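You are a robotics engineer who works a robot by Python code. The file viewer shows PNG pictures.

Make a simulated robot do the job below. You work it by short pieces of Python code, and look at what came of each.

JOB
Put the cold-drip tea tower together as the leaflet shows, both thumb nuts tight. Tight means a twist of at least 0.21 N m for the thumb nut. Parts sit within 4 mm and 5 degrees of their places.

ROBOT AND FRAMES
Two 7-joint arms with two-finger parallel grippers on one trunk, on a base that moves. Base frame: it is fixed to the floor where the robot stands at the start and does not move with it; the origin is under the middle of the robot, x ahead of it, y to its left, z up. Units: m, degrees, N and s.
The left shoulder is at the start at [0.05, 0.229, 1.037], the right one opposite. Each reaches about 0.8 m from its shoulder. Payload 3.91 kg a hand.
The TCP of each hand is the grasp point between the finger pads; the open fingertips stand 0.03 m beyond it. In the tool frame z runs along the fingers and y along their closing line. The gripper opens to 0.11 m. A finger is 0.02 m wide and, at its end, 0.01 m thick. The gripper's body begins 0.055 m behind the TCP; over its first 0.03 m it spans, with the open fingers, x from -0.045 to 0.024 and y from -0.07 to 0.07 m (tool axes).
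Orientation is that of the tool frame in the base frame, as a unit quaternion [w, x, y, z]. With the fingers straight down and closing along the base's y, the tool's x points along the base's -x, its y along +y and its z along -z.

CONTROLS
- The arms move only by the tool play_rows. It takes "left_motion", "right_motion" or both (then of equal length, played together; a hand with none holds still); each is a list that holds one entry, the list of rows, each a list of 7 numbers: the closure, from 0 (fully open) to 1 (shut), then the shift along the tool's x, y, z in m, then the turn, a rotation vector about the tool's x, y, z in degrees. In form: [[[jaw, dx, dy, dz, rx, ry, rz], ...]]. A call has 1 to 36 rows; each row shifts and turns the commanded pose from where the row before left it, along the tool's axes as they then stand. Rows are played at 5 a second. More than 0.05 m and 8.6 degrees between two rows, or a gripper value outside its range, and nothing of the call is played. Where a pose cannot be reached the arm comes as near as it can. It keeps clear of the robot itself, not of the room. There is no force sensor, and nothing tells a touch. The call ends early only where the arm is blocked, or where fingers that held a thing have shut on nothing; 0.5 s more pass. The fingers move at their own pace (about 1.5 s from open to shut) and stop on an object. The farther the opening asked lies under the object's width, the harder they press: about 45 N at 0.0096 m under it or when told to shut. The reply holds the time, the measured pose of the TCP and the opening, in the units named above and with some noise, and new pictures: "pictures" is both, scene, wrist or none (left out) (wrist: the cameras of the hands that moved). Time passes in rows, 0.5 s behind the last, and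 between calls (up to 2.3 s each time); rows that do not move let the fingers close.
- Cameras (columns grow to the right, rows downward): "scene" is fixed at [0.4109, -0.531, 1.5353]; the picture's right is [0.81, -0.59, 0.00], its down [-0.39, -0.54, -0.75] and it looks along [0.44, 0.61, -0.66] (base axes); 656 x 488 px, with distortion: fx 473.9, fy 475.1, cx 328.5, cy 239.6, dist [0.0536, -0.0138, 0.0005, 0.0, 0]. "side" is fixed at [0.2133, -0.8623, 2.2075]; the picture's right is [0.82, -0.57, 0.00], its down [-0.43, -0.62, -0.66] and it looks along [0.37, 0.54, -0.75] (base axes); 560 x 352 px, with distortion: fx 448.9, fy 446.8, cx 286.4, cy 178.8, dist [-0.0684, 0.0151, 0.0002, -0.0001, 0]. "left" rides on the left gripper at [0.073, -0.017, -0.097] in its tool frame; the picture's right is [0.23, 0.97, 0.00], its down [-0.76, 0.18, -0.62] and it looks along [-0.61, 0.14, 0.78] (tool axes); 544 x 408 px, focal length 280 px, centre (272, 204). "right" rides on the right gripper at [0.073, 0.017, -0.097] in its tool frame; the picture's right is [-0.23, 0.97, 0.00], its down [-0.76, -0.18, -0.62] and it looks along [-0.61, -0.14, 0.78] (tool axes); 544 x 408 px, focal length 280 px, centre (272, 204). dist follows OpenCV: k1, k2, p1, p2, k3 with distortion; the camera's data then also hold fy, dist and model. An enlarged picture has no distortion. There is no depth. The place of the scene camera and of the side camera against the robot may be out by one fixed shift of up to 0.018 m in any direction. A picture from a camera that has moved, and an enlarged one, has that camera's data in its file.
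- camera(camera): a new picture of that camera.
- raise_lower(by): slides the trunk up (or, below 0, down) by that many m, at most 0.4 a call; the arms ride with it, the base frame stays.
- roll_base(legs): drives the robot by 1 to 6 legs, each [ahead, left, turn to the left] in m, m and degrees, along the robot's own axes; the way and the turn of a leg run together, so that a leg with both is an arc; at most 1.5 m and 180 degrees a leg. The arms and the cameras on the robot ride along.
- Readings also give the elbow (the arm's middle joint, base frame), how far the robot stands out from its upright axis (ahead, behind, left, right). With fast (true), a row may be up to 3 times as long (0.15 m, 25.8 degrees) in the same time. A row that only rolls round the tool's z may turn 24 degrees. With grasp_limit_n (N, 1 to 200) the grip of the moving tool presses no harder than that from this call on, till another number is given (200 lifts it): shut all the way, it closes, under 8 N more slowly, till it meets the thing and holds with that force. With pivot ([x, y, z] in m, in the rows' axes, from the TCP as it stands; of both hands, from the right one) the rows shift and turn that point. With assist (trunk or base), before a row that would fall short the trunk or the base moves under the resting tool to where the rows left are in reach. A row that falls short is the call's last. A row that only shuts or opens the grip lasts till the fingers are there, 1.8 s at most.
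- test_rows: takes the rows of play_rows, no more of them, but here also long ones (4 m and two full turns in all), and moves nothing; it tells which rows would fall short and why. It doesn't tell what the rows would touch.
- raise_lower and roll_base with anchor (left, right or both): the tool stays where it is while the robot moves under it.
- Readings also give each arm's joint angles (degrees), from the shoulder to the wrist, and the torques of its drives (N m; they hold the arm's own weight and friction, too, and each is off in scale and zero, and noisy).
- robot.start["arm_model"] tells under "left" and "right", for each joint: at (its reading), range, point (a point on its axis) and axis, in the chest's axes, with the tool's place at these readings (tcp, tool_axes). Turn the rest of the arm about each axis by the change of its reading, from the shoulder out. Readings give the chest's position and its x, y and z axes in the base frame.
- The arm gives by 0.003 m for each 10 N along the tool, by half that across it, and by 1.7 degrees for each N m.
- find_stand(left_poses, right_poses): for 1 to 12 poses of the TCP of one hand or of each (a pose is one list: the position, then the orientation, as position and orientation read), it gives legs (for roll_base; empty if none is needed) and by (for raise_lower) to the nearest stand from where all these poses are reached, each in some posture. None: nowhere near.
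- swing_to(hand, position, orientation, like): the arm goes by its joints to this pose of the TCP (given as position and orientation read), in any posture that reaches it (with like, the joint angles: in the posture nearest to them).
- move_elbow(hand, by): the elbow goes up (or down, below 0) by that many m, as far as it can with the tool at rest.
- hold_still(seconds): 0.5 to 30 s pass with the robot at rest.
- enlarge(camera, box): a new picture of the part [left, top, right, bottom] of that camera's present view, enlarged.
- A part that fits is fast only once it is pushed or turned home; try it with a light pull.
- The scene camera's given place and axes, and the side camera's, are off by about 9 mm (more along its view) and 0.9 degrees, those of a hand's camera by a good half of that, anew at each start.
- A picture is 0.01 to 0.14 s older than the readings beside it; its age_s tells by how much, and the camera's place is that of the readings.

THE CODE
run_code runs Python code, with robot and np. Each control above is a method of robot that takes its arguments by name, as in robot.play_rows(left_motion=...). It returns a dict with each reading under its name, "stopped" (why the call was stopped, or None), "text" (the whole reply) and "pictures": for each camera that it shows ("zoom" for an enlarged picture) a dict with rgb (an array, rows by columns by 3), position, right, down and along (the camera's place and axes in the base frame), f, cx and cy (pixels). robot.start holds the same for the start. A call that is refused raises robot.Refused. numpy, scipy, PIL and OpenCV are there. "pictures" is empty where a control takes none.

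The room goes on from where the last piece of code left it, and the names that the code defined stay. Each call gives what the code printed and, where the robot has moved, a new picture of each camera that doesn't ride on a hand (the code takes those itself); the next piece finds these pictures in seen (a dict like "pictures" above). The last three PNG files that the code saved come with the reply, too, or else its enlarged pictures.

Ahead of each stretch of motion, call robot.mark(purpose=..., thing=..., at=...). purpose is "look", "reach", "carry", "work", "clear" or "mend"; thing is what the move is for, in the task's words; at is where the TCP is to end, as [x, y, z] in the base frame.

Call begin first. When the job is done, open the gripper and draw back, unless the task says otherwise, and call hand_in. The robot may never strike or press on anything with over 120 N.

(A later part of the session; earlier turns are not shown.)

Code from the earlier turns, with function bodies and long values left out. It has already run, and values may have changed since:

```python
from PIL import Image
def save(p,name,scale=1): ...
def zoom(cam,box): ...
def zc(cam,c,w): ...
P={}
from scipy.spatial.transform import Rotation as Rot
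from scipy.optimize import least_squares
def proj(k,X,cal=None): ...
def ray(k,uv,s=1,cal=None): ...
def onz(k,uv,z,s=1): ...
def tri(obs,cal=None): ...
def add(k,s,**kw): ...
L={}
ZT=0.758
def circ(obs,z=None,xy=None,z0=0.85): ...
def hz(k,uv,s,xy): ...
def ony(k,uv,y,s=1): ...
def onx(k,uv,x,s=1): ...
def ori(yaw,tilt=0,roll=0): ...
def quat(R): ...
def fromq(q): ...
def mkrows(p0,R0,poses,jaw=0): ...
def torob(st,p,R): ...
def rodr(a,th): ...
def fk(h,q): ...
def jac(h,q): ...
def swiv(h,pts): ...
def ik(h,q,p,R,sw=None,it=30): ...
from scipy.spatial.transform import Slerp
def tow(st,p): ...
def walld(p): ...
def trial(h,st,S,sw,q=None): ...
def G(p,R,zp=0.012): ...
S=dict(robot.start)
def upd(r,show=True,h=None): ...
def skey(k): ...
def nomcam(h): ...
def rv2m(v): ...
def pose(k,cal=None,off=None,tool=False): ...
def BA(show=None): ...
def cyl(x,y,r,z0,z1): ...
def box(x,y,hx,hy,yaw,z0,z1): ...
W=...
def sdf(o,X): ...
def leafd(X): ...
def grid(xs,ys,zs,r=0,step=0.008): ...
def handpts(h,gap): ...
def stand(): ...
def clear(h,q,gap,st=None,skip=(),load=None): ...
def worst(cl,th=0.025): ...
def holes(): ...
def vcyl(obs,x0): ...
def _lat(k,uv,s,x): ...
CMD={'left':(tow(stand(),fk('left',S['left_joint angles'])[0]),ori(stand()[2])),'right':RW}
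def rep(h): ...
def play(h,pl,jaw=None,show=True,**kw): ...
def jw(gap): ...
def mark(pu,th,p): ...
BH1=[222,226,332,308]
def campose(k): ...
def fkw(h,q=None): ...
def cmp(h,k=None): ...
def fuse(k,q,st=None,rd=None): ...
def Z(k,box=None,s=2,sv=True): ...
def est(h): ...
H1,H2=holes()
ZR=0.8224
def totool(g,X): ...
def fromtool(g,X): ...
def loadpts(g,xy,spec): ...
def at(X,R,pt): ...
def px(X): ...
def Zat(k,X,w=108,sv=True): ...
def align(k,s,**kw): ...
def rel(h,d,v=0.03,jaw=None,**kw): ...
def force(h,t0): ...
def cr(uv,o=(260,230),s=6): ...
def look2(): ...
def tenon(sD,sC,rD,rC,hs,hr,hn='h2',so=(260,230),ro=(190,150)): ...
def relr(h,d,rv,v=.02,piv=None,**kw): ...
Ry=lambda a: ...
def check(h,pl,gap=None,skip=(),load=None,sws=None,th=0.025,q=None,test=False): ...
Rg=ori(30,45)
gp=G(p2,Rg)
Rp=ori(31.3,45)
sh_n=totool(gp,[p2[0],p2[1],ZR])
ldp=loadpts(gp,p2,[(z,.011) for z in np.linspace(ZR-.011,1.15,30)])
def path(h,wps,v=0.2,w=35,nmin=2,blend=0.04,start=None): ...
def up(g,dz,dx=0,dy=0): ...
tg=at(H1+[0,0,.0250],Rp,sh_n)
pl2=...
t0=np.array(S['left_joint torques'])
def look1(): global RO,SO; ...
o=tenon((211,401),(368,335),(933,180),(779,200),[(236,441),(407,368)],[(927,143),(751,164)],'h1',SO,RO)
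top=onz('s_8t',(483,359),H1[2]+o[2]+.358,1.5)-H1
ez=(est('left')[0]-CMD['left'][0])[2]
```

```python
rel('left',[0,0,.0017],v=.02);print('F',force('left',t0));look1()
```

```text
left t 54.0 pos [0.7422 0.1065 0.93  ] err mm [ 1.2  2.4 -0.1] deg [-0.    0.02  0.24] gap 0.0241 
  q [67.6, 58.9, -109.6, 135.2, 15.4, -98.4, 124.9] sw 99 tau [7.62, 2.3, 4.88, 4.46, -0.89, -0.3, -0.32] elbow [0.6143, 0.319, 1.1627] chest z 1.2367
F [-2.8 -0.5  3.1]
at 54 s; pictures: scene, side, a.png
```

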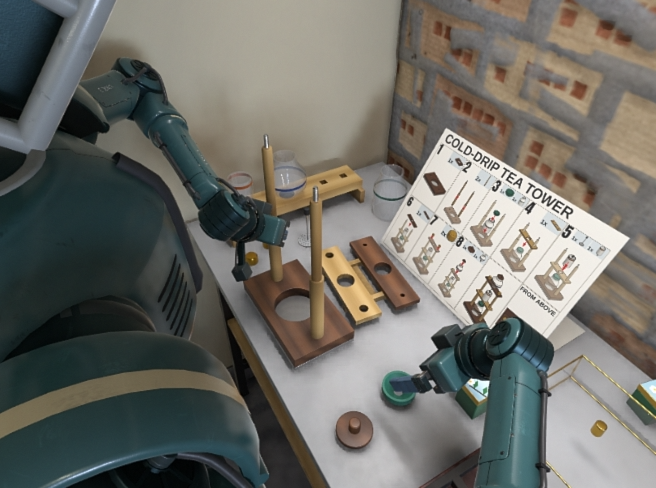

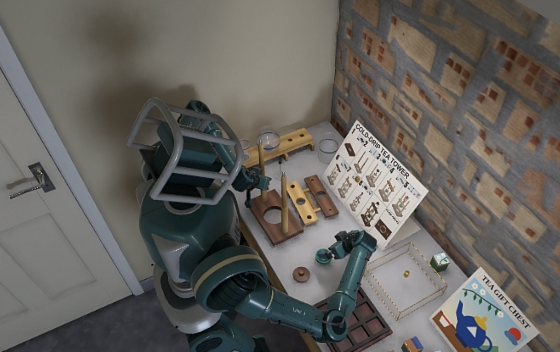

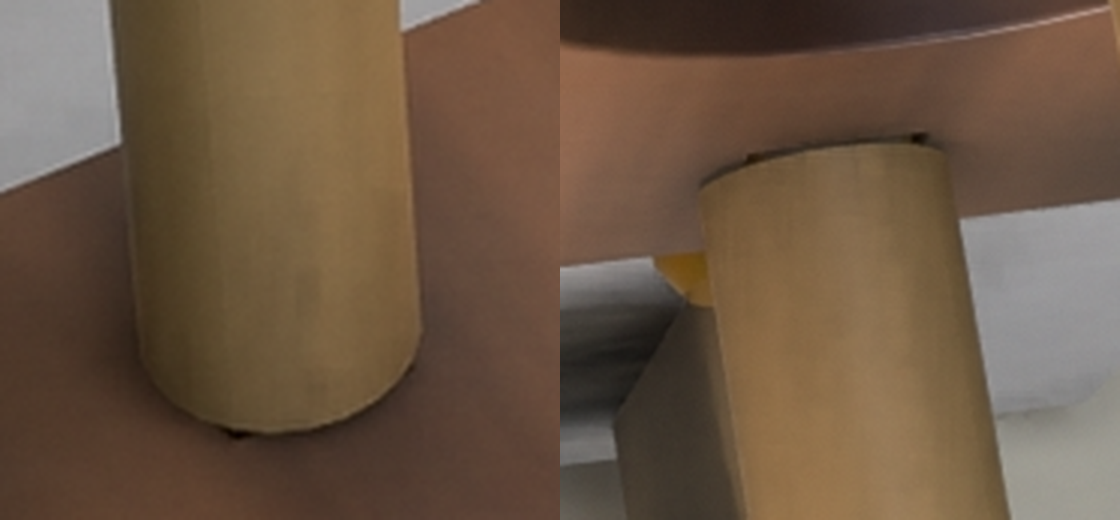

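```python
rel('left',[0,0,-.0022],v=.02,show=False)
mark('clear','second post',CMD['left'][0]+[-.04,-.01,0])
play('left',[CMD['left']],jw(.085))
W['post2']=[cyl(H1[0],H1[1],.0125,.79,.943),cyl(H1[0],H1[1],.009,.94,1.129)]
ob=[('l_3',(426,125),2),('l_3',(399,262),2),('s_rack2',(721,30),1.5),('s_rack2',(711,200),1.5),('d_ptop',(829,410),2),('l_4',(406,138),2),('l_8',(239,60),1)]
o=least_squares(lambda x:[_lat(k,uv,s,x) for k,uv,s in ob],[1.28,.38]);print(o.x,o.fun,walld(o.x))
print([ (lambda X:(X,walld(X)))(onz('s_floor',uv,0,1.5)) for uv in[(115,650),(630,410)]],walld(L['tabc']),walld(L['tabf']))
ca=circ([('s_rack2',1.5,[(662,262),(752,213),(842,263),(750,312)]),('l_1b',2,[(184,710),(256,666),(329,712),(256,760)]),('d_rack',2,[(918,160),(975,119),(1036,162),(978,204)]),('l_2a',2,[(431,712),(481,674),(532,714),(481,757)])]);print('car top',ca)
Z('s_car',[345,155,435,225]);Z('s_9',[235,120,345,215])
```

```text
left t 55.8 pos [0.7411 0.1064 0.9272] err mm [ 0.1  2.3 -0.7] deg [ 0.17 -0.19  0.28] gap 0.0845 
  q [67.3, 58.9, -109.7, 135.0, 14.9, -98.2, 125.0] sw 99 tau [6.35, 1.64, 4.16, 4.33, -0.86, -0.25, -0.28] elbow [0.6132, 0.3214, 1.1619] chest z 1.2367
[1.3003 0.3825] [ 0.0001 -0.0011 -0.0012  0.0017 -0.0004  0.0005  0.0004] -0.014240702402333797
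[(array([0.1768, 0.4839, 0.    ]), np.float64(0.013751361199671418)), (array([0.7039, 0.4265, 0.    ]), np.float64(0.01041824104851165))] 0.0072777194942244645 0.002842648509769353
car top (array([1.1214, 0.1765, 0.8839, 0.0286]), 1.31)
at 56 s; pictures: scene, side, s_car.png, s_9.png
```

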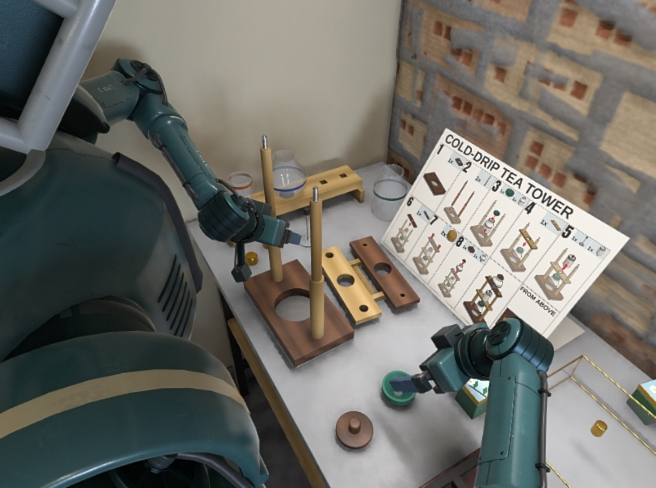

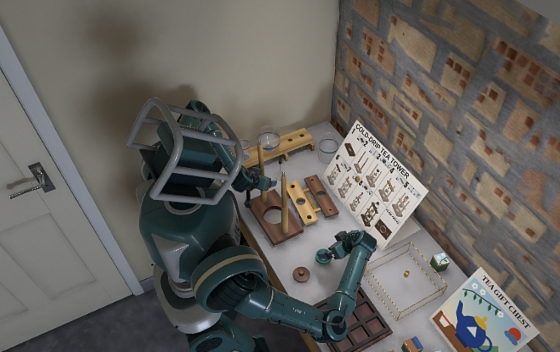

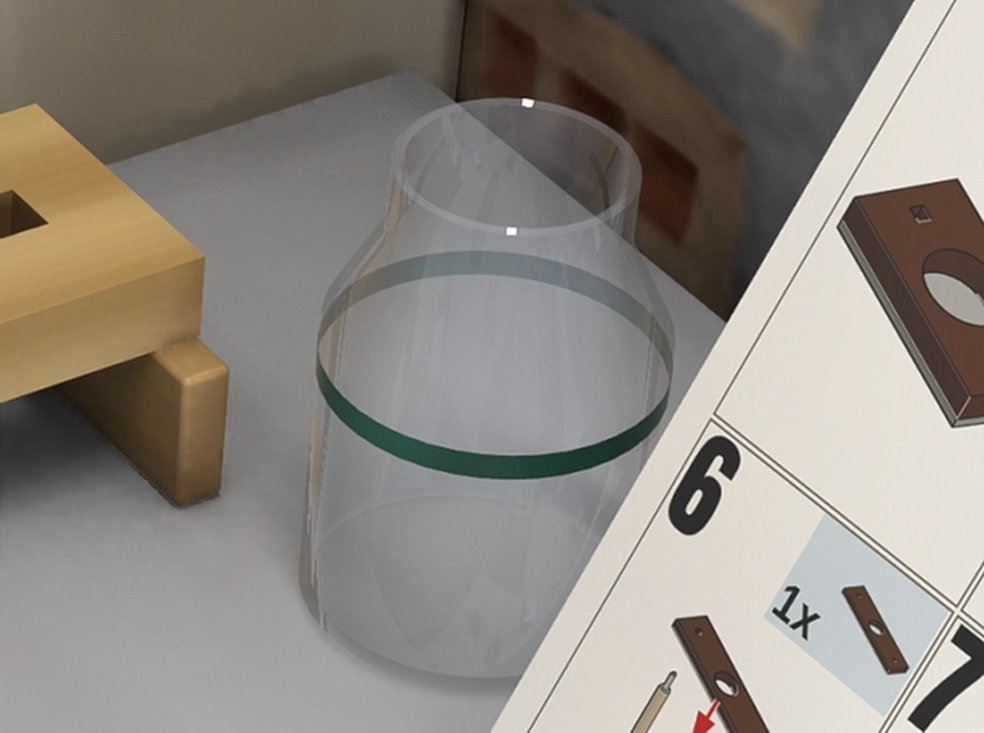

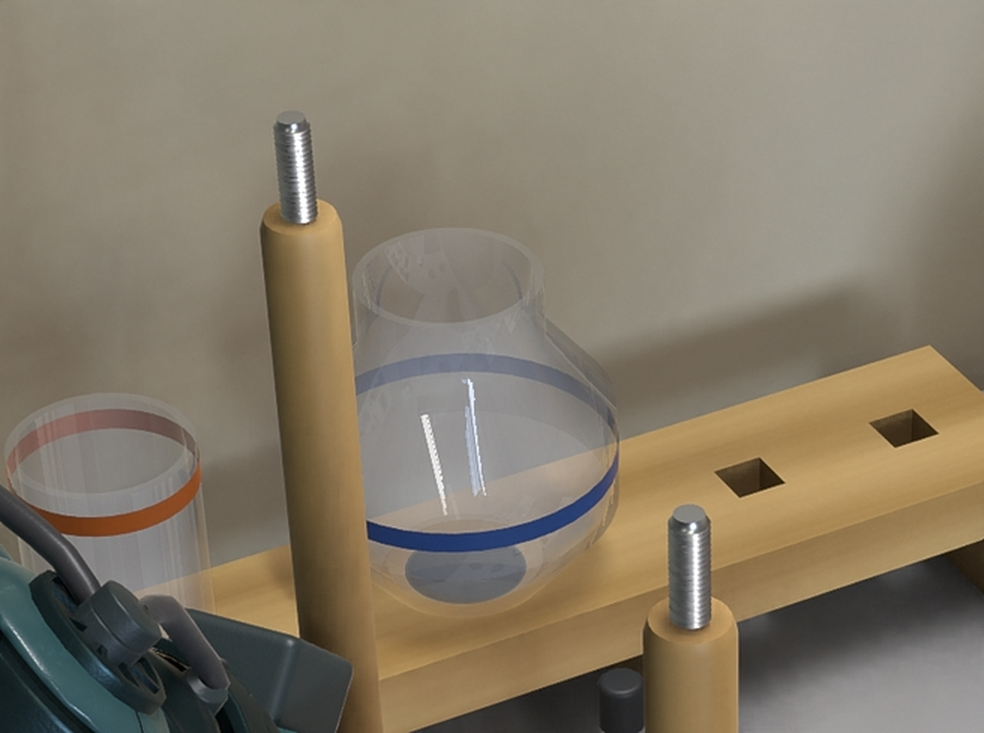

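```python
def walld(p): return ((0.4252+0.020)-(p[...,0]-0.7018)*0.1086-p[...,1])*0.994
print('stud tops',onz('s_9',(291,118),1.1283,1.5)-H1,onz('s_9',(689,514),1.1283,1.5)-H2)
W['carafe']=[cyl(1.121,.1765,.043,ZT,.84),cyl(1.121,.1765,.036,ZT,.852),cyl(1.121,.1765,.029,ZT,.884)]
W['filt']=[cyl(.8866,.2016,.007,ZT,.858),cyl(.8866,.2016,.024,ZT,.763)]
C=(H1+H2)/2
c0=CMD['left']; pc=np.array([1.1214,.1765,.877]); Rc=ori(6,58); gc=G(pc,Rc,.015); pre=(gc[0]+[-.065,-.007,.025],Rc)
pl=path('left',[(np.array([.70,.10,.915]),ori(25,42)),(np.array([.705,.17,.905]),ori(12,36)),(np.array([.76,.215,.92]),ori(5,38)),(np.array([.89,.205,.95]),ori(-3,48)),(np.array([1.0,.18,.945]),ori(2,56)),pre],v=[.1,.15,.15,.2,.2,.15],blend=.02)
q=check('left',pl,.085,th=.035)
q=check('left',path('left',[gc],start=pre),.085,th=.035,q=q)
ldc=np.vstack([loadpts(gc,pc+[.036*np.cos(a),.036*np.sin(a),0],[(z,.006) for z in(.764,.8,.835)]) for a in np.arange(0,6.28,.3)])
bot=totool(gc,[pc[0],pc[1],ZT]); Rq=ori(-8,58); tg=at(C+[0,0,.006],Rq,bot)
pl2=path('left',[up(gc,.07),(np.array([1.03,.10,1.075]),ori(0,58)),(np.array([.88,.0,1.095]),Rq),(np.array([.80,.015,1.0]),Rq),up(tg,.02,.004),tg],v=[.12,.18,.18,.16,.12,.04],blend=.03,start=gc)
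q=check('left',pl2,.056,th=.04,q=q,skip=['carafe'],load=ldc)
q=check('left',path('left',[up(tg,-.03)],start=tg),.085,th=.04,q=q,skip=['carafe'])
```

```text
stud tops [0.0007 0.0007 0.3361] [ 0.0003 -0.0001  0.3361]
sw 98 n 18 margin (3, 4, 3) err 0.000 [  71.   48. -103.   72.   10.  -33.   96.] {'fing-post2': (-6, 4), 'body-post2': (11, 0), 'fore-wall': (16, 7), 'fing-bulb': (26, 11), 'fing-chamber': (30, 8)}
sw 103 n 4 margin (39, 4, 3) err 0.000 [  69.   32. -106.   41.   19.  -17.   91.] {'fing-carafe': (11, 3), 'fore-post2': (22, 3), 'fing-leaf': (30, 2)}
sw 107 n 26 margin (4, 4, 19) err 0.000 [  68.   57. -127.  138.  -22.  -81.  112.] {'load-table': (4, 0), 'load-base': (6, 25), 'body-post1': (16, 15), 'load-leaf': (18, 6), 'body-post2': (21, 19), 'fore-post2': (24, 0), 'fing-post2': (28, 22), 'fing-post1': (28, 25), 'load-post2': (30, 22), 'load-post1': (30, 25), 'wrist-post2': (31, 11), 'cam-post1': (32, 14), 'wrist-post1': (34, 15), 'load-rack': (38, 0)}
sw 109 n 2 margin (9, 4, 0) err 0.000 [  65.   55. -128.  133.  -25.  -81.  115.] {'fing-post2': (14, 0), 'fing-post1': (14, 1), 'body-post2': (38, 1)}
at 56 s; pictures: none, as the robot has not moved
```

```python
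pl=path('left',[(np.array([.695,.095,.91]),ori(22,40)),(np.array([.69,.18,.895]),ori(10,34)),(np.array([.77,.215,.915]),ori(5,38)),(np.array([.89,.205,.95]),ori(-3,48)),(np.array([1.0,.18,.945]),ori(2,56)),pre],v=[.1,.15,.15,.2,.2,.15],blend=.02)
q=check('left',pl,.085,th=.035,test=True)
for sw in(80,115): check('left',pl,.085,th=.03,sws=[sw])
```

```text
sw 98 n 19 margin (3, 4, 3) err 0.000 [  71.   48. -103.   72.   10.  -33.   96.] {'fing-post2': (7, 5), 'body-post2': (11, 0), 'fore-wall': (16, 8), 'fing-bulb': (25, 12), 'fing-chamber': (28, 9)}
every row is in reach
sw 80 n 19 margin (3, 4, 3) err 0.000 [ 55.  48. -76.  72.  11. -35.  77.] {'fing-post2': (7, 5), 'body-post2': (11, 0), 'fore-wall': (23, 9), 'fing-bulb': (25, 12), 'fing-chamber': (28, 9)}
sw 115 n 19 margin (-37, 3, 8) err 0.000 [  84.   44. -126.   72.    7.  -32.  115.] {'fing-post2': (7, 5), 'body-post2': (11, 0), 'fing-bulb': (25, 12), 'fore-wall': (28, 6), 'fing-chamber': (28, 9)}
at 56 s; pictures: scene, side
```

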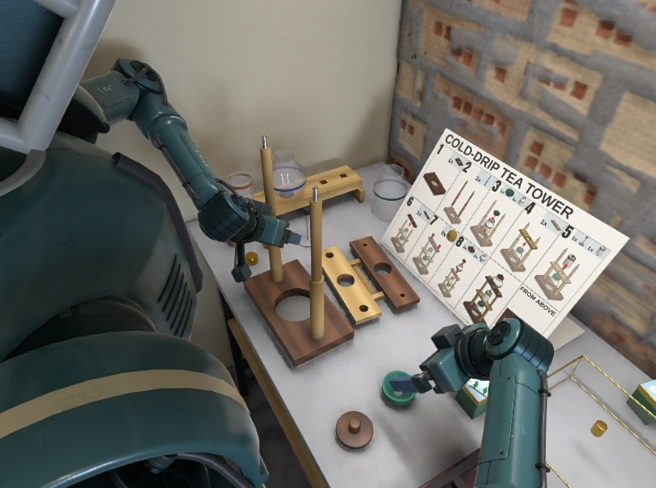

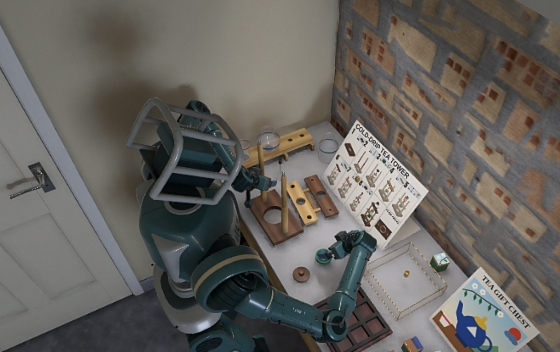

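```python
pl=path('left',[(np.array([.688,.09,.895]),ori(22,40)),(np.array([.68,.185,.875]),ori(12,33)),(np.array([.77,.215,.905]),ori(5,37)),(np.array([.89,.205,.95]),ori(-3,48)),(np.array([1.0,.18,.945]),ori(2,56)),pre],v=[.1,.12,.15,.2,.2,.15],blend=.02)
q=check('left',pl,.085,th=.035)
mark('reach','carafe',gc[0])
play('left',pl);cmp('left');Z('l_9')
```

```text
sw 98 n 22 margin (5, 4, 3) err 0.000 [  71.   48. -103.   72.    9.  -33.   97.] {'body-post2': (11, 0), 'fing-post2': (13, 6), 'fore-wall': (17, 10), 'fing-bulb': (23, 14), 'fing-chamber': (28, 12)}
left t 60.6 pos [1.0431 0.1698 0.9106] err mm [-0.6  1.6  0.7] deg [-0.05 -0.01  0.  ] gap 0.0845 
  q [70.6, 48.5, -102.3, 72.5, 9.5, -33.4, 95.9] sw 98 tau [13.19, 2.04, 5.66, 1.71, -0.72, -0.01, -0.32] elbow [0.6493, 0.2755, 1.1557] chest z 1.2362
read [-0.6  1.6  0.7] [-0.05 -0.01  0.  ]
fk [-0.4  1.1  0.8] [-0.01 -0.05 -0.02]
at 61 s; pictures: scene, side, l_9.png
```

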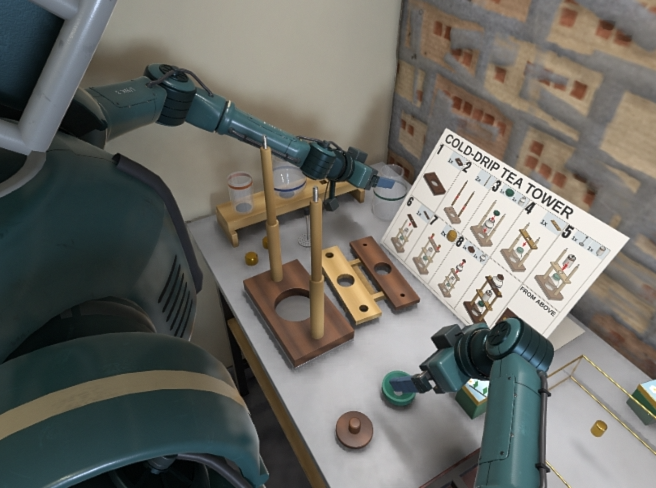

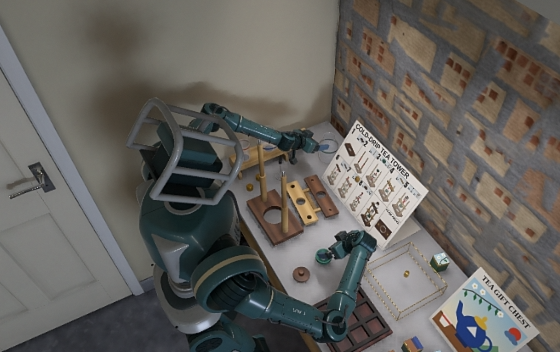

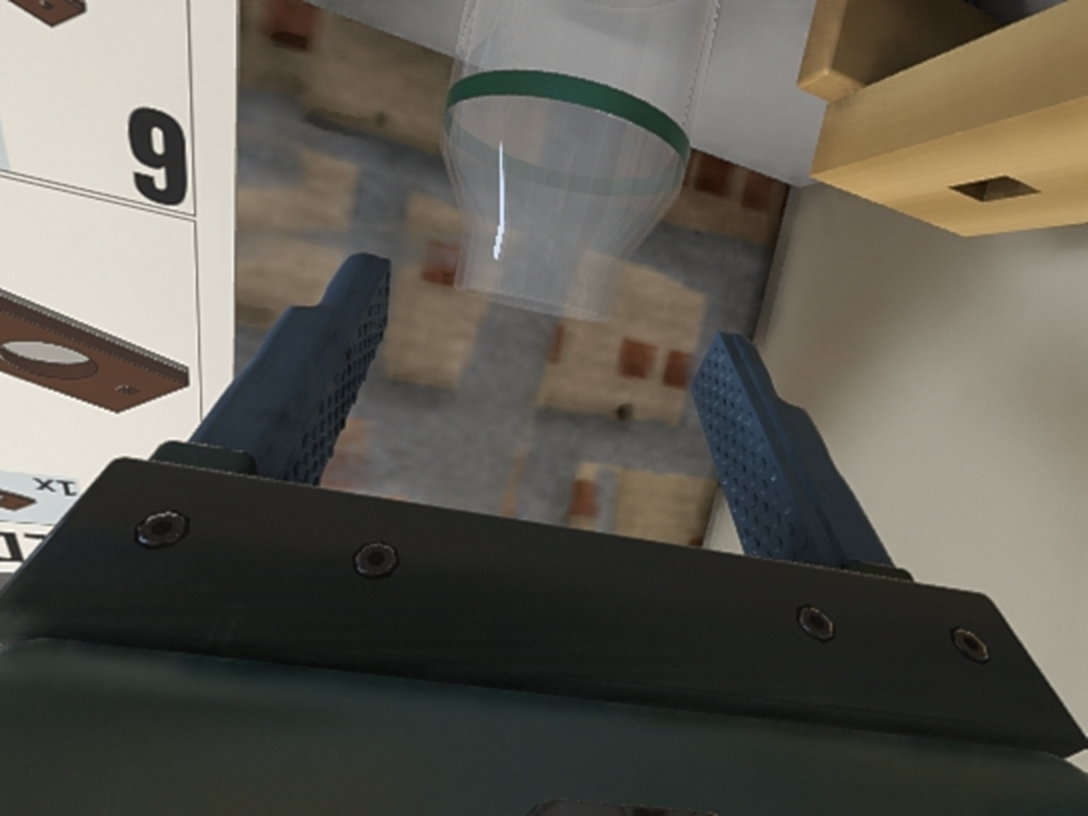

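```python
print(proj('l_9',L['rC'])*2,proj('l_9',L['tabf'])*2)
v,_=vcyl([('l_9',2,[(446,100),(691,152)]),('s_car',1.5,[(316,365),(674,385)])],pc);print(v,_)
print(hz('l_9',(455,288),2,v),hz('l_9',(611,320),2,v),hz('l_9',(462,232),2,v))
print(circ([('s_car',1.5,[(390,163),(517,98),(642,170),(513,236)])],xy=v[:2]))
print(hz('l_3',(800,130),2,[.905,.319]),hz('l_3',(806,30),2,[.905,.319]))
```

```text
[815.7948 169.0232] [802.9632 181.9705]
[1.1222 0.1765 0.0423] [-0.2 -0.3  0.3  0.2]
(0.8859, 0.0284) (0.8857, -0.0277) (0.867, 0.0295)
(array([1.1222, 0.1766, 0.8831, 0.0292]), 0.59)
(0.9344, 0.0289) (0.9096, 0.0301)
at 61 s; pictures: none, as the robot has not moved
```

```python
pc=np.array([1.1222,.1765,.878]); gc=G(pc,Rc,.015); gcc=up(gc,-.0003,0.0003,-.001)
play('left',path('left',[gcc],v=.1));cmp('left')
play('left',[gcc],1.0,grasp_limit_n=30);cmp('left');g3=est('left');print(g3[0]-gc[0])
Z('l_10',s=1)
bot=totool(g3,[pc[0],pc[1],ZT]); tg=at(C+[0,0,.006],Rq,bot)
pl2=path('left',[up(gcc,.06,-.01,.003),(np.array([1.02,.11,1.075]),ori(0,58)),(np.array([.88,.003,1.098]),Rq),(np.array([.80,.015,1.0]),Rq),up(tg,.02,.004),tg],v=[.1,.16,.16,.14,.1,.04],blend=.03)
q=check('left',pl2,.056,th=.04,skip=['carafe'],load=ldc,test=True)
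for sw in (85,120): q=check('left',pl2,.056,th=.03,skip=['carafe'],load=ldc,sws=[sw])
```

```text
left t 62.5 pos [1.1086 0.1753 0.887 ] err mm [-1.2  1.1  1.4] deg [-0.1   0.04 -0.16] gap 0.0845 
  q [69.0, 32.7, -104.1, 40.7, 19.9, -17.5, 88.5] sw 101 tau [15.3, 2.36, 3.94, 0.11, -0.62, 0.15, -0.16] elbow [0.6937, 0.2036, 1.1322] chest z 1.2362
read [-1.2  1.1  1.4] [-0.1   0.04 -0.16]
fk [-0.4  2.   1.1] [-0.03  0.06 -0.02]
left t 64.0 pos [1.1093 0.1756 0.8875] err mm [-0.5  1.4  1.9] deg [ 0.02 -0.26 -0.1 ] gap 0.0558 
  q [68.8, 32.9, -103.5, 41.0, 18.9, -17.6, 88.9] sw 101 tau [11.78, 2.36, 3.2, 0.13, -0.33, 0.15, -0.24] elbow [0.6898, 0.2048, 1.1319] chest z 1.2362
read [-0.5  1.4  1.9] [ 0.02 -0.26 -0.1 ]
fk [-0.5  1.9  1.8] [-0.02 -0.19 -0.11]
[-0.0002  0.0007  0.0015]
sw 105 n 28 margin (3, 4, 22) err 0.000 [  65.   59. -123.  138.  -22.  -81.  110.] {'load-table': (5, 0), 'load-base': (8, 27), 'body-post1': (17, 17), 'body-post2': (20, 21), 'fore-post2': (24, 0), 'load-leaf': (26, 6), 'fing-post2': (27, 24), 'wrist-post2': (28, 12), 'fing-post1': (29, 27), 'load-post2': (29, 24), 'load-post1': (31, 27), 'cam-post1': (34, 15), 'wrist-post1': (35, 16), 'load-rack': (36, 3)}
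every row is in reach
sw 85 n 28 margin (3, 4, 22) err 0.000 [ 28.  63. -83. 138. -24. -73.  92.] {'load-table': (5, 0), 'load-base': (8, 27), 'body-post1': (17, 17), 'body-post2': (20, 21), 'fore-post2': (21, 11), 'load-leaf': (26, 6), 'fing-post2': (27, 24), 'wrist-post2': (28, 12), 'fing-post1': (29, 27), 'load-post2': (29, 24)}
sw 120 n 28 margin (3, 3, 23) err 0.000 [  83.   49. -143.  138.  -19.  -86.  123.] {'load-table': (5, 0), 'load-base': (8, 27), 'fore-post2': (15, 0), 'body-post1': (17, 17), 'body-post2': (20, 21), 'load-leaf': (26, 6), 'fing-post2': (27, 24), 'wrist-post2': (28, 12), 'fing-post1': (29, 27), 'load-post2': (29, 24)}
at 64 s; pictures: scene, side, l_10.png
```

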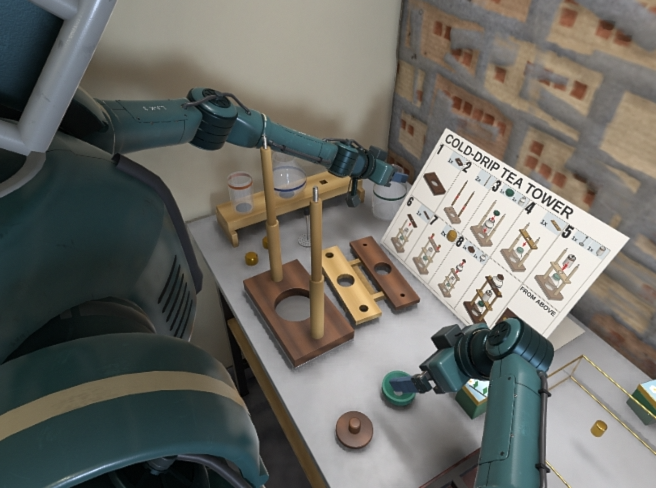

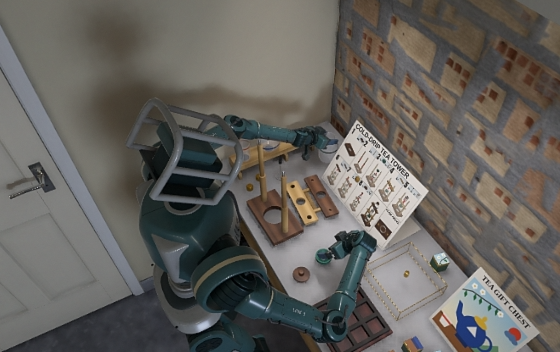

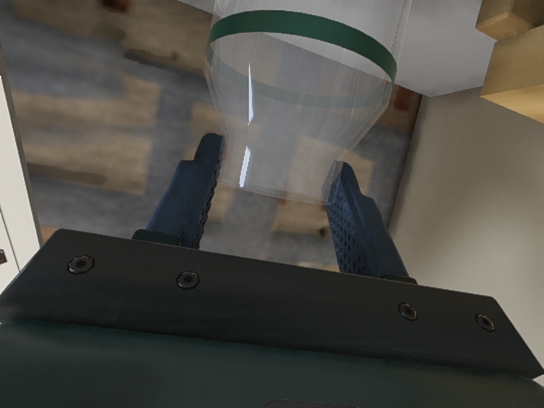

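```python
mark('carry','carafe',tg[0]-[0,0,.03])
play('left',pl2);cmp('left');t0=np.array(S['left_joint torques'])
Z('s_11',[240,245,350,330]);Z('r_11',[270,150,400,248]);Z('l_11',s=1)
```

```text
left t 69.9 pos [0.7262 0.0288 0.9279] err mm [-1.3  0.7  0.2] deg [-0.18 -0.05  0.03] gap 0.0558 
  q [63.9, 59.6, -122.0, 138.5, -22.3, -80.4, 109.3] sw 104 tau [5.92, 1.38, 4.16, 5.58, -1.31, -0.28, -0.26] elbow [0.6013, 0.3245, 1.1502] chest z 1.2363
read [-1.3  0.7  0.2] [-0.18 -0.05  0.03]
fk [-1.9  0.5  0. ] [-0.17  0.05  0.07]
at 70 s; pictures: scene, side, s_11.png, r_11.png, l_11.png
```

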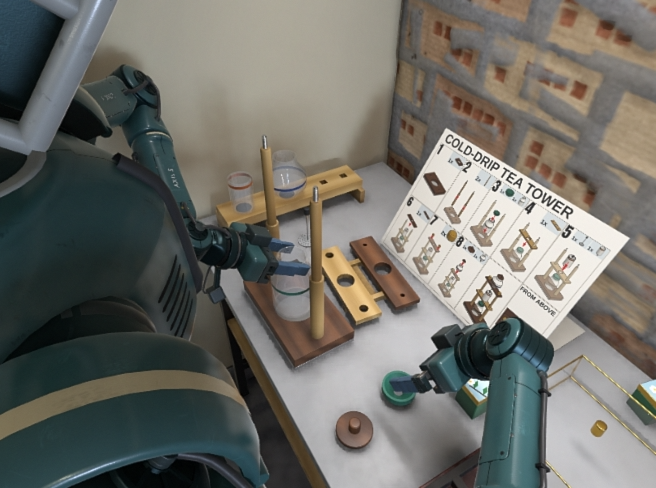

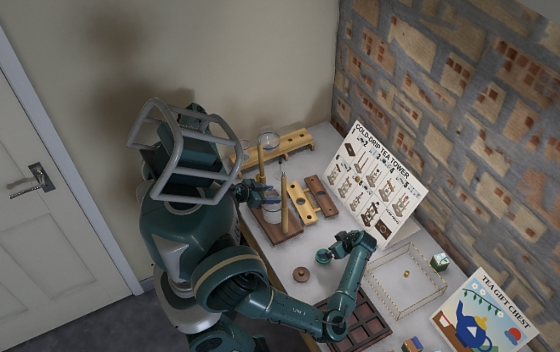

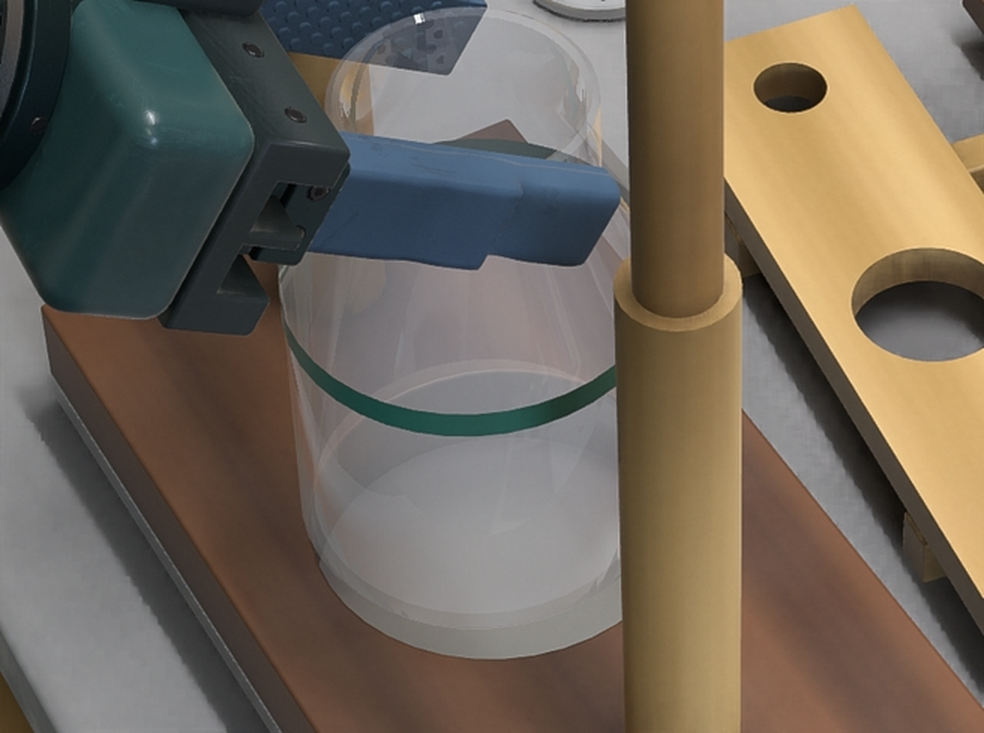

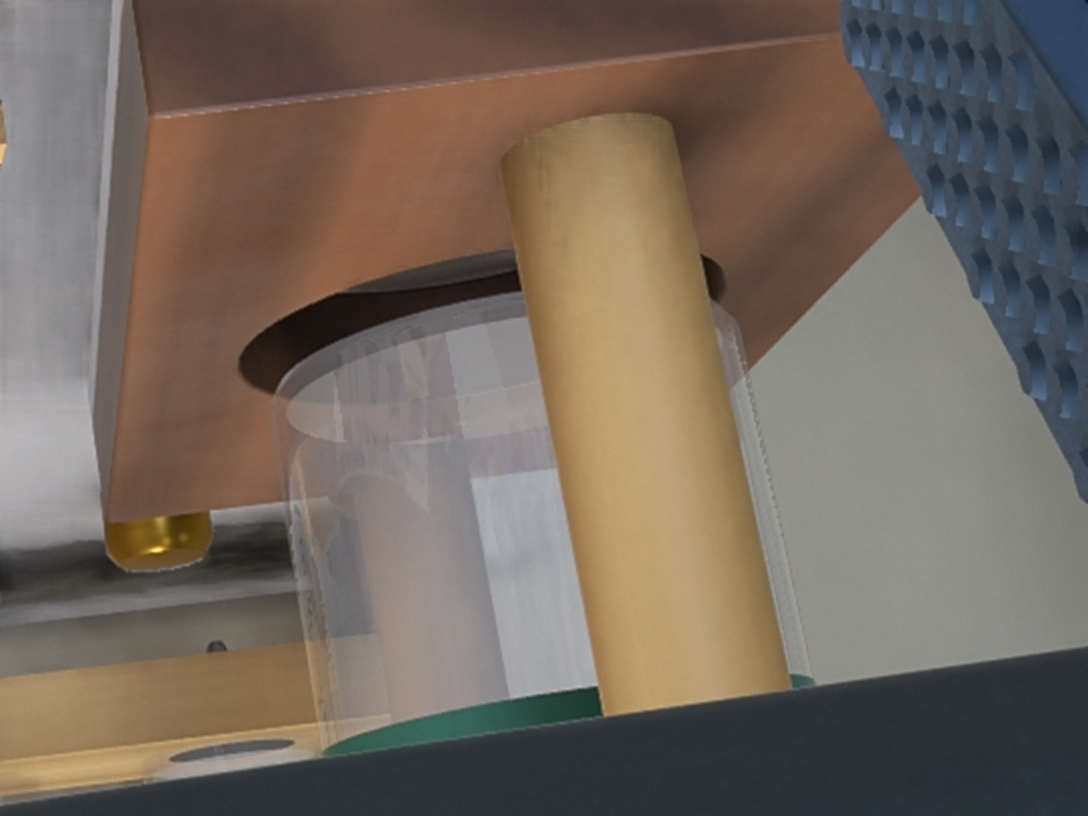

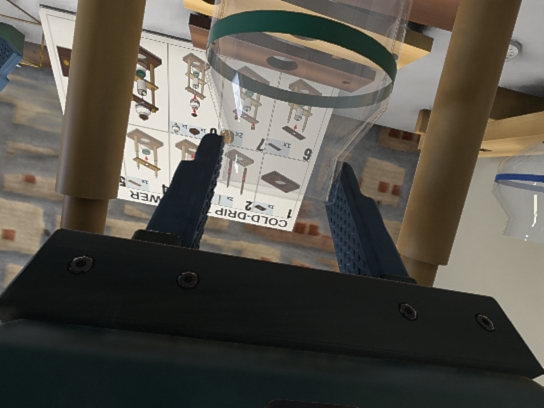

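```python
align('r_11',2,bC=(149,118),bB=(106,523));align('s_11',1.5,bA=(41,308),bB=(509,119))
print(circ([('s_11',1.5,[(322,575),(390,637),(485,659),(600,632)]),('r_11',2,[(238,365),(330,296),(500,252),(724,280)])],z=C[2]),C)
v,_=vcyl([('r_11',2,[(274,415),(741,335)]),('s_11',1.5,[(301,495)])],C);print(v-[C[0],C[1],0],_)
print(circ([('s_11',1.5,[(305,520),(390,611),(470,629),(570,610)]),('r_11',2,[(274,400),(330,347),(420,311),(515,292),(738,320)])],z0=.8))
print(fromtool(est('left'),bot)-C)
```

```text
align r_11 [1.1 1. ] 0.2
align s_11 [-0.2  0.8] 0.6
(array([0.7395, 0.0262, 0.7922, 0.0436]), 0.43) [0.7397 0.0257 0.7922]
[-0.0032  0.0013  0.0414] [-0.  0.  0.]
(array([0.7367, 0.0285, 0.7979, 0.0409]), 1.54)
[-0.0018  0.0002  0.0061]
at 70 s; pictures: none, as the robot has not moved
```

```python
c0=CMD['left']
play('left',path('left',[up(c0,-.002,.0027,-.0009),up(c0,-.0095,.0027,-.0009)],v=.02,blend=.001));print('F',force('left',t0)); ez=(est('left')[0]-CMD['left'][0])[2];print(ez)
if ez<.0015:
    rel('left',[0,0,-.0218],v=.03);cmp('left');print('F',force('left',t0),fromtool(est('left'),bot)-C)
Z('r_11',[270,150,400,248],s=1)
```

```text
left t 71.6 pos [0.7288 0.0284 0.9175] err mm [-1.4  1.2 -0.7] deg [-0.18 -0.05  0.03] gap 0.0558 
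  q [62.8, 58.8, -121.8, 136.5, -23.0, -79.7, 110.1] sw 104 tau [6.44, 2.38, 3.65, 5.29, -1.4, -0.16, -0.32] elbow [0.6057, 0.3217, 1.1478] chest z 1.2363
F [ 0.8 -0.3 -0.5]
-0.00034968210513075526
left t 73.0 pos [0.7289 0.0276 0.8988] err mm [-1.3  0.4  2.4] deg [-0.13 -0.06  0.19] gap 0.0558 
  q [60.1, 57.2, -121.9, 133.0, -25.3, -79.0, 112.0] sw 105 tau [5.25, 1.36, 3.95, 4.47, -0.97, -0.15, -0.26] elbow [0.6044, 0.3153, 1.138] chest z 1.2364
read [-1.3  0.4  2.4] [-0.13 -0.06  0.19]
fk [-2.2  1.1  1.4] [-0.11  0.05  0.09]
F [ 2.2 -0.3 -3.7] [ 0.0006 -0.0002 -0.0237]
at 73 s; pictures: scene, side, r_11.png
```

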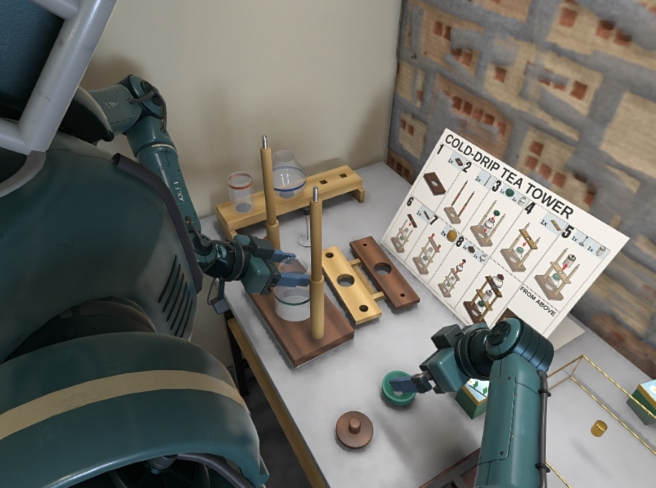

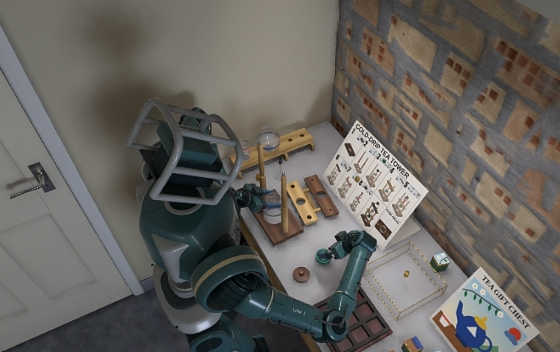

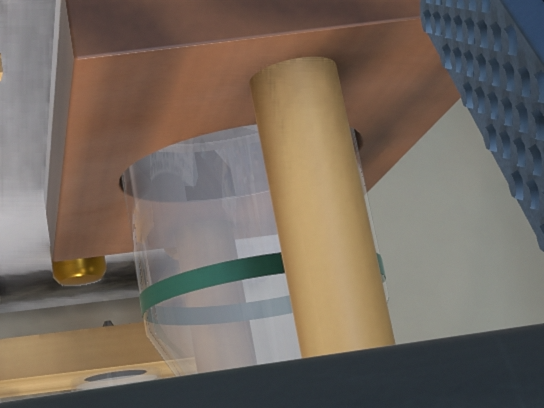

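```python
mark('clear','carafe',[.675,.035,.885])
play('left',[up(CMD['left'],.001)],jw(.085),show=False)
W['carafe']=[cyl(C[0],C[1],.043,ZT,.85),cyl(C[0],C[1],.037,ZT,.864),cyl(C[0],C[1],.029,ZT,.8955)]
ch,_=circ([('s_rack',1.5,[(250,388),(304,354),(358,384),(304,418)])],z=ZR);print('chamber',ch,circ([('s_9',1.5,[(6,447),(100,393),(199,440),(100,492)])],xy=ch[:2]))
bu,_=circ([('s_9',1.5,[(405,570),(466,604),(526,570),(430,595),(505,594)])],z=ZR);print('bulb',bu,circ([('s_9',1.5,[(353,280),(447,227),(544,275),(450,327)])],xy=bu[:2]))
W['chamber']=[cyl(ch[0],ch[1],.029,.82,.907)];W['bulb']=[cyl(bu[0],bu[1],.051,.82,.885),cyl(bu[0],bu[1],.04,.82,.903),cyl(bu[0],bu[1],.029,.82,.934)]
fu,_=circ([('s_fun',1.5,[(528,190),(652,81),(801,215),(678,323)]),('r_1a',2,[(160,480),(245,399),(317,465),(229,551)]),('r_2c',2,[(39,280),(255,118),(411,230),(190,399)])],z0=.78);print('funnel',fu,_,circ([('r_2c',2,[(33,210),(110,90),(235,49),(340,75),(385,125)])],xy=fu[:2],z0=.77))
preCh=(np.array([ch[0]-.002,ch[1]-.004,.965]),ori(-5,0))
pl=path('left',[(np.array([.668,.036,.885]),ori(-8,44)),(np.array([.665,.11,.875]),ori(0,36)),(np.array([.675,.195,.885]),ori(5,28)),(np.array([.74,.26,.97]),ori(0,8)),preCh],v=[.08,.12,.13,.15,.15],blend=.015)
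q=check('left',pl,.085,th=.035,test=True)
```

```text
chamber [0.7904 0.331  0.8224 0.0195] (array([0.7904, 0.331 , 0.9085, 0.0272]), 1.88)
bulb [0.9052 0.3189 0.8224 0.0194] (array([0.9051, 0.3189, 0.9305, 0.0288]), 0.11)
funnel [ 0.7893 -0.2268  0.7823  0.0299] 0.55 (array([ 0.7893, -0.2268,  0.7696,  0.0297]), 0.04)
sw 81 n 20 margin (3, 4, 5) err 0.000 [  85.   85. -100.   94.   89.  -76.   10.] {'fing-carafe': (8, 1), 'fing-post2': (13, 0), 'fing-post1': (14, 0), 'fore-wall': (15, 15), 'fing-chamber': (29, 18)}
every row is in reach
at 74 s; pictures: scene, side
```

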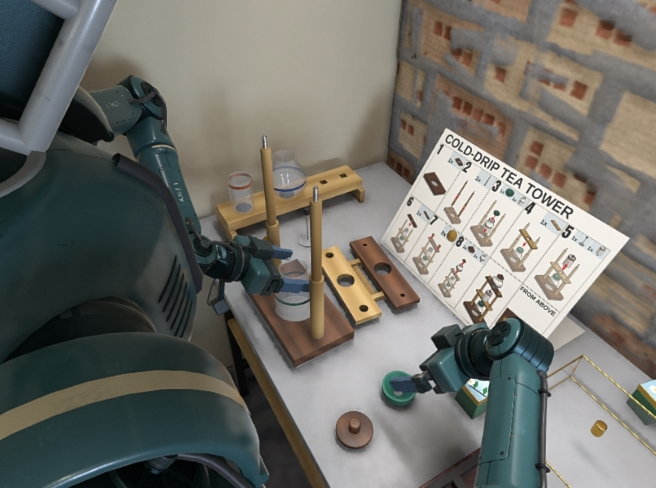

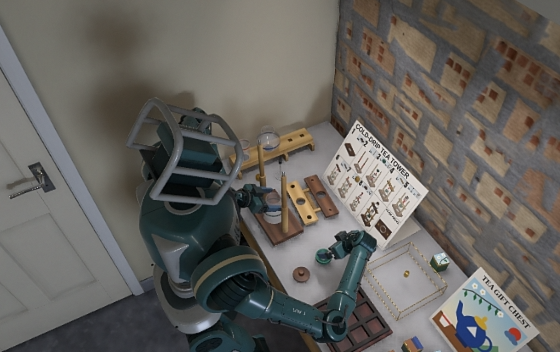

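```python
mark('clear','carafe',preCh[0])
play('left',pl);cmp('left');Z('l_12')
Rf=ori(80,33); pf=np.array([fu[0],fu[1],.7765]); gf=G(pf,Rf,.019)
plr=path('right',[G(pf+[0,0,.025],Rf,.03),gf],v=[.12,.06],blend=.02)
q=check('right',plr,.085,th=.035)
ldf=np.vstack([loadpts(gf,pf+[.024*np.cos(a),.024*np.sin(a),0],[(z,.006) for z in(.764,.777)]) for a in np.arange(0,6.28,.4)])
seatf=totool(gf,[fu[0],fu[1],.7698])
for yaw in (10,20,30):
    Rq=ori(yaw,33); tg=at([C[0],C[1],.8955+.017],Rq,seatf)
    pl2=path('right',[up(gf,.05),(np.array([.685,-.13,.90]),ori(45,33)),(np.array([.645,-.04,.94]),ori(yaw+5,33)),(np.array([.68,.005,.945]),Rq),up(tg,.012),tg],v=[.1,.16,.16,.12,.1,.04],blend=.025,start=gf)
    check('right',pl2,.06,th=.03,q=q,skip=['funnel'],load=ldf)
```

```text
left t 78.3 pos [0.7875 0.3277 0.9629] err mm [-0.9  0.7 -2.1] deg [-0.35 -0.21  0.07] gap 0.085 
  q [75.4, 85.6, -89.4, 93.8, 88.1, -76.0, 9.6] sw 80 tau [5.74, 2.32, 6.46, 1.32, -0.23, 0.03, -0.29] elbow [0.499, 0.3832, 1.2265] chest z 1.2385
read [-0.9  0.7 -2.1] [-0.35 -0.21  0.07]
fk [-1.2  1.1 -1.5] [-0.22 -0.1  -0.  ]
sw 60 n 8 margin (42, 6, 0) err 0.000 [ 34.  26. -58.  82.  67. -59. -50.] {'fing-table': (4, 7), 'fing-funnel': (10, 7), 'fing-lid': (21, 7), 'body-tin': (25, 7), 'fing-tin': (26, 7), 'cam-tray': (29, 7)}
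sw 42 n 21 margin (0, 2, 18) err 0.000 [ 25. -23. -66.  85. -12. -95.  51.] {'load-table': (4, 0), 'load-carafe': (5, 20), 'fing-table': (8, 0), 'fing-carafe': (9, 20), 'body-post1': (16, 17), 'fing-post1': (19, 16), 'load-post1': (20, 10), 'body-tin': (26, 0), 'fing-post2': (28, 20)}
sw 44 n 20 margin (4, 2, 16) err 0.000 [ 27. -19. -66.  88.  -5. -92.  43.] {'load-table': (4, 0), 'load-carafe': (5, 19), 'fing-table': (8, 0), 'fing-carafe': (9, 19), 'body-post1': (12, 18), 'fing-post1': (19, 15), 'load-post1': (21, 9), 'body-tin': (26, 0)}
sw 47 n 20 margin (7, 2, 17) err 0.000 [ 29. -15. -66.  91.   3. -89.  35.] {'load-table': (4, 0), 'body-post1': (5, 18), 'load-carafe': (5, 19), 'fing-table': (8, 0), 'fing-carafe': (9, 19), 'fing-post1': (15, 18), 'load-post1': (21, 9), 'wrist-post1': (26, 18), 'body-tin': (26, 0)}
at 78 s; pictures: scene, side, l_12.png
```

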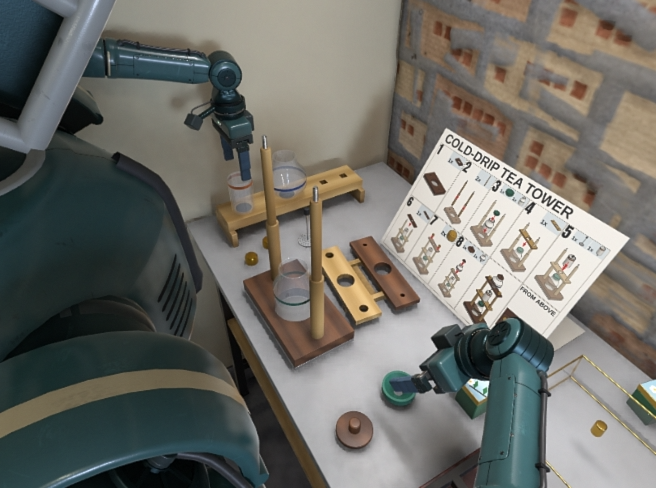

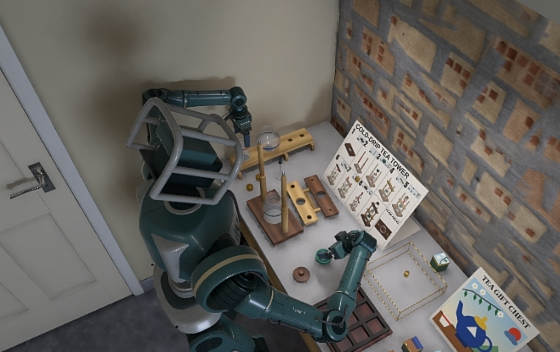

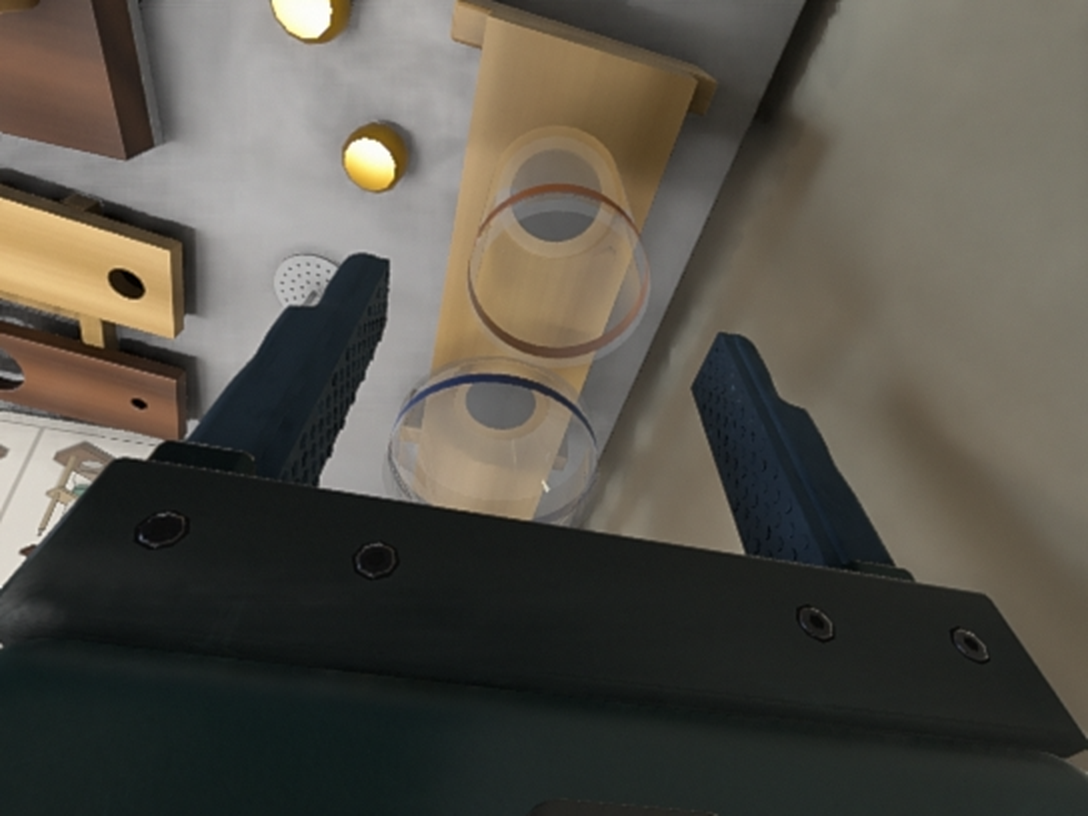

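```python
Rf=ori(80,38); gf=G(pf,Rf,.019);seatf=totool(gf,[fu[0],fu[1],.7698])
ldf=np.vstack([loadpts(gf,pf+[.024*np.cos(a),.024*np.sin(a),0],[(z,.006) for z in(.764,.777)]) for a in np.arange(0,6.28,.4)])
plr=path('right',[G(pf+[0,0,.025],Rf,.03),gf],v=[.1,.05],blend=.02)
q=check('right',plr,.085,th=.035)
def funpath(yaw,start):
    Rq=ori(yaw,38); tg=at([C[0],C[1],.8955+.017],Rq,seatf)
    return path('right',[up(gf,.05),(np.array([.68,-.135,.90]),ori(50,38)),(np.array([.645,-.04,.94]),ori(yaw+12,38)),(np.array([.68,.01,.945]),Rq),up(tg,.012),tg],v=[.1,.16,.16,.12,.1,.04],blend=.025,start=start),tg
for yaw in (15,22,28):
    pl2,tg=funpath(yaw,gf)
    check('right',pl2,.06,th=.03,q=q,skip=['funnel'],load=ldf)
    print(robot.test_rows(right_motion=[mkrows(*CMD['right'],plr+pl2+[up(tg,-.017)],.4)])['text'])
Z('s_12',[240,240,350,322])
```

```text
sw 58 n 9 margin (42, 6, 0) err 0.000 [ 31.  27. -56.  81.  72. -57. -56.] {'fing-table': (4, 8), 'fing-funnel': (10, 7), 'cam-tray': (17, 8), 'fing-lid': (21, 8), 'fing-tin': (23, 8), 'body-tin': (25, 8)}
sw 37 n 20 margin (2, 2, 16) err 0.000 [ 20. -21. -65.  89. -17. -89.  44.] {'load-table': (4, 0), 'load-carafe': (5, 19), 'fing-table': (8, 0), 'fing-carafe': (9, 19), 'body-post1': (15, 17), 'cam-tray': (19, 0), 'fing-post1': (21, 17), 'load-post1': (24, 9), 'body-tin': (25, 0), 'fing-post2': (30, 19)}
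every row is in reach
sw 39 n 20 margin (5, 2, 16) err 0.000 [ 21. -18. -65.  91. -12. -87.  38.] {'load-table': (4, 0), 'load-carafe': (5, 19), 'fing-table': (8, 0), 'fing-carafe': (9, 19), 'body-post1': (11, 18), 'fing-post1': (18, 19), 'cam-tray': (19, 0), 'load-post1': (24, 9), 'body-tin': (25, 0)}
every row is in reach
sw 41 n 20 margin (7, 2, 16) err 0.000 [ 23. -16. -65.  93.  -6. -85.  34.] {'load-table': (4, 0), 'load-carafe': (5, 19), 'body-post1': (6, 18), 'fing-table': (8, 0), 'fing-carafe': (9, 19), 'fing-post1': (16, 19), 'cam-tray': (19, 0), 'load-post1': (24, 9), 'body-tin': (25, 0)}
every row is in reach
at 78 s; pictures: scene, side, s_12.png
```

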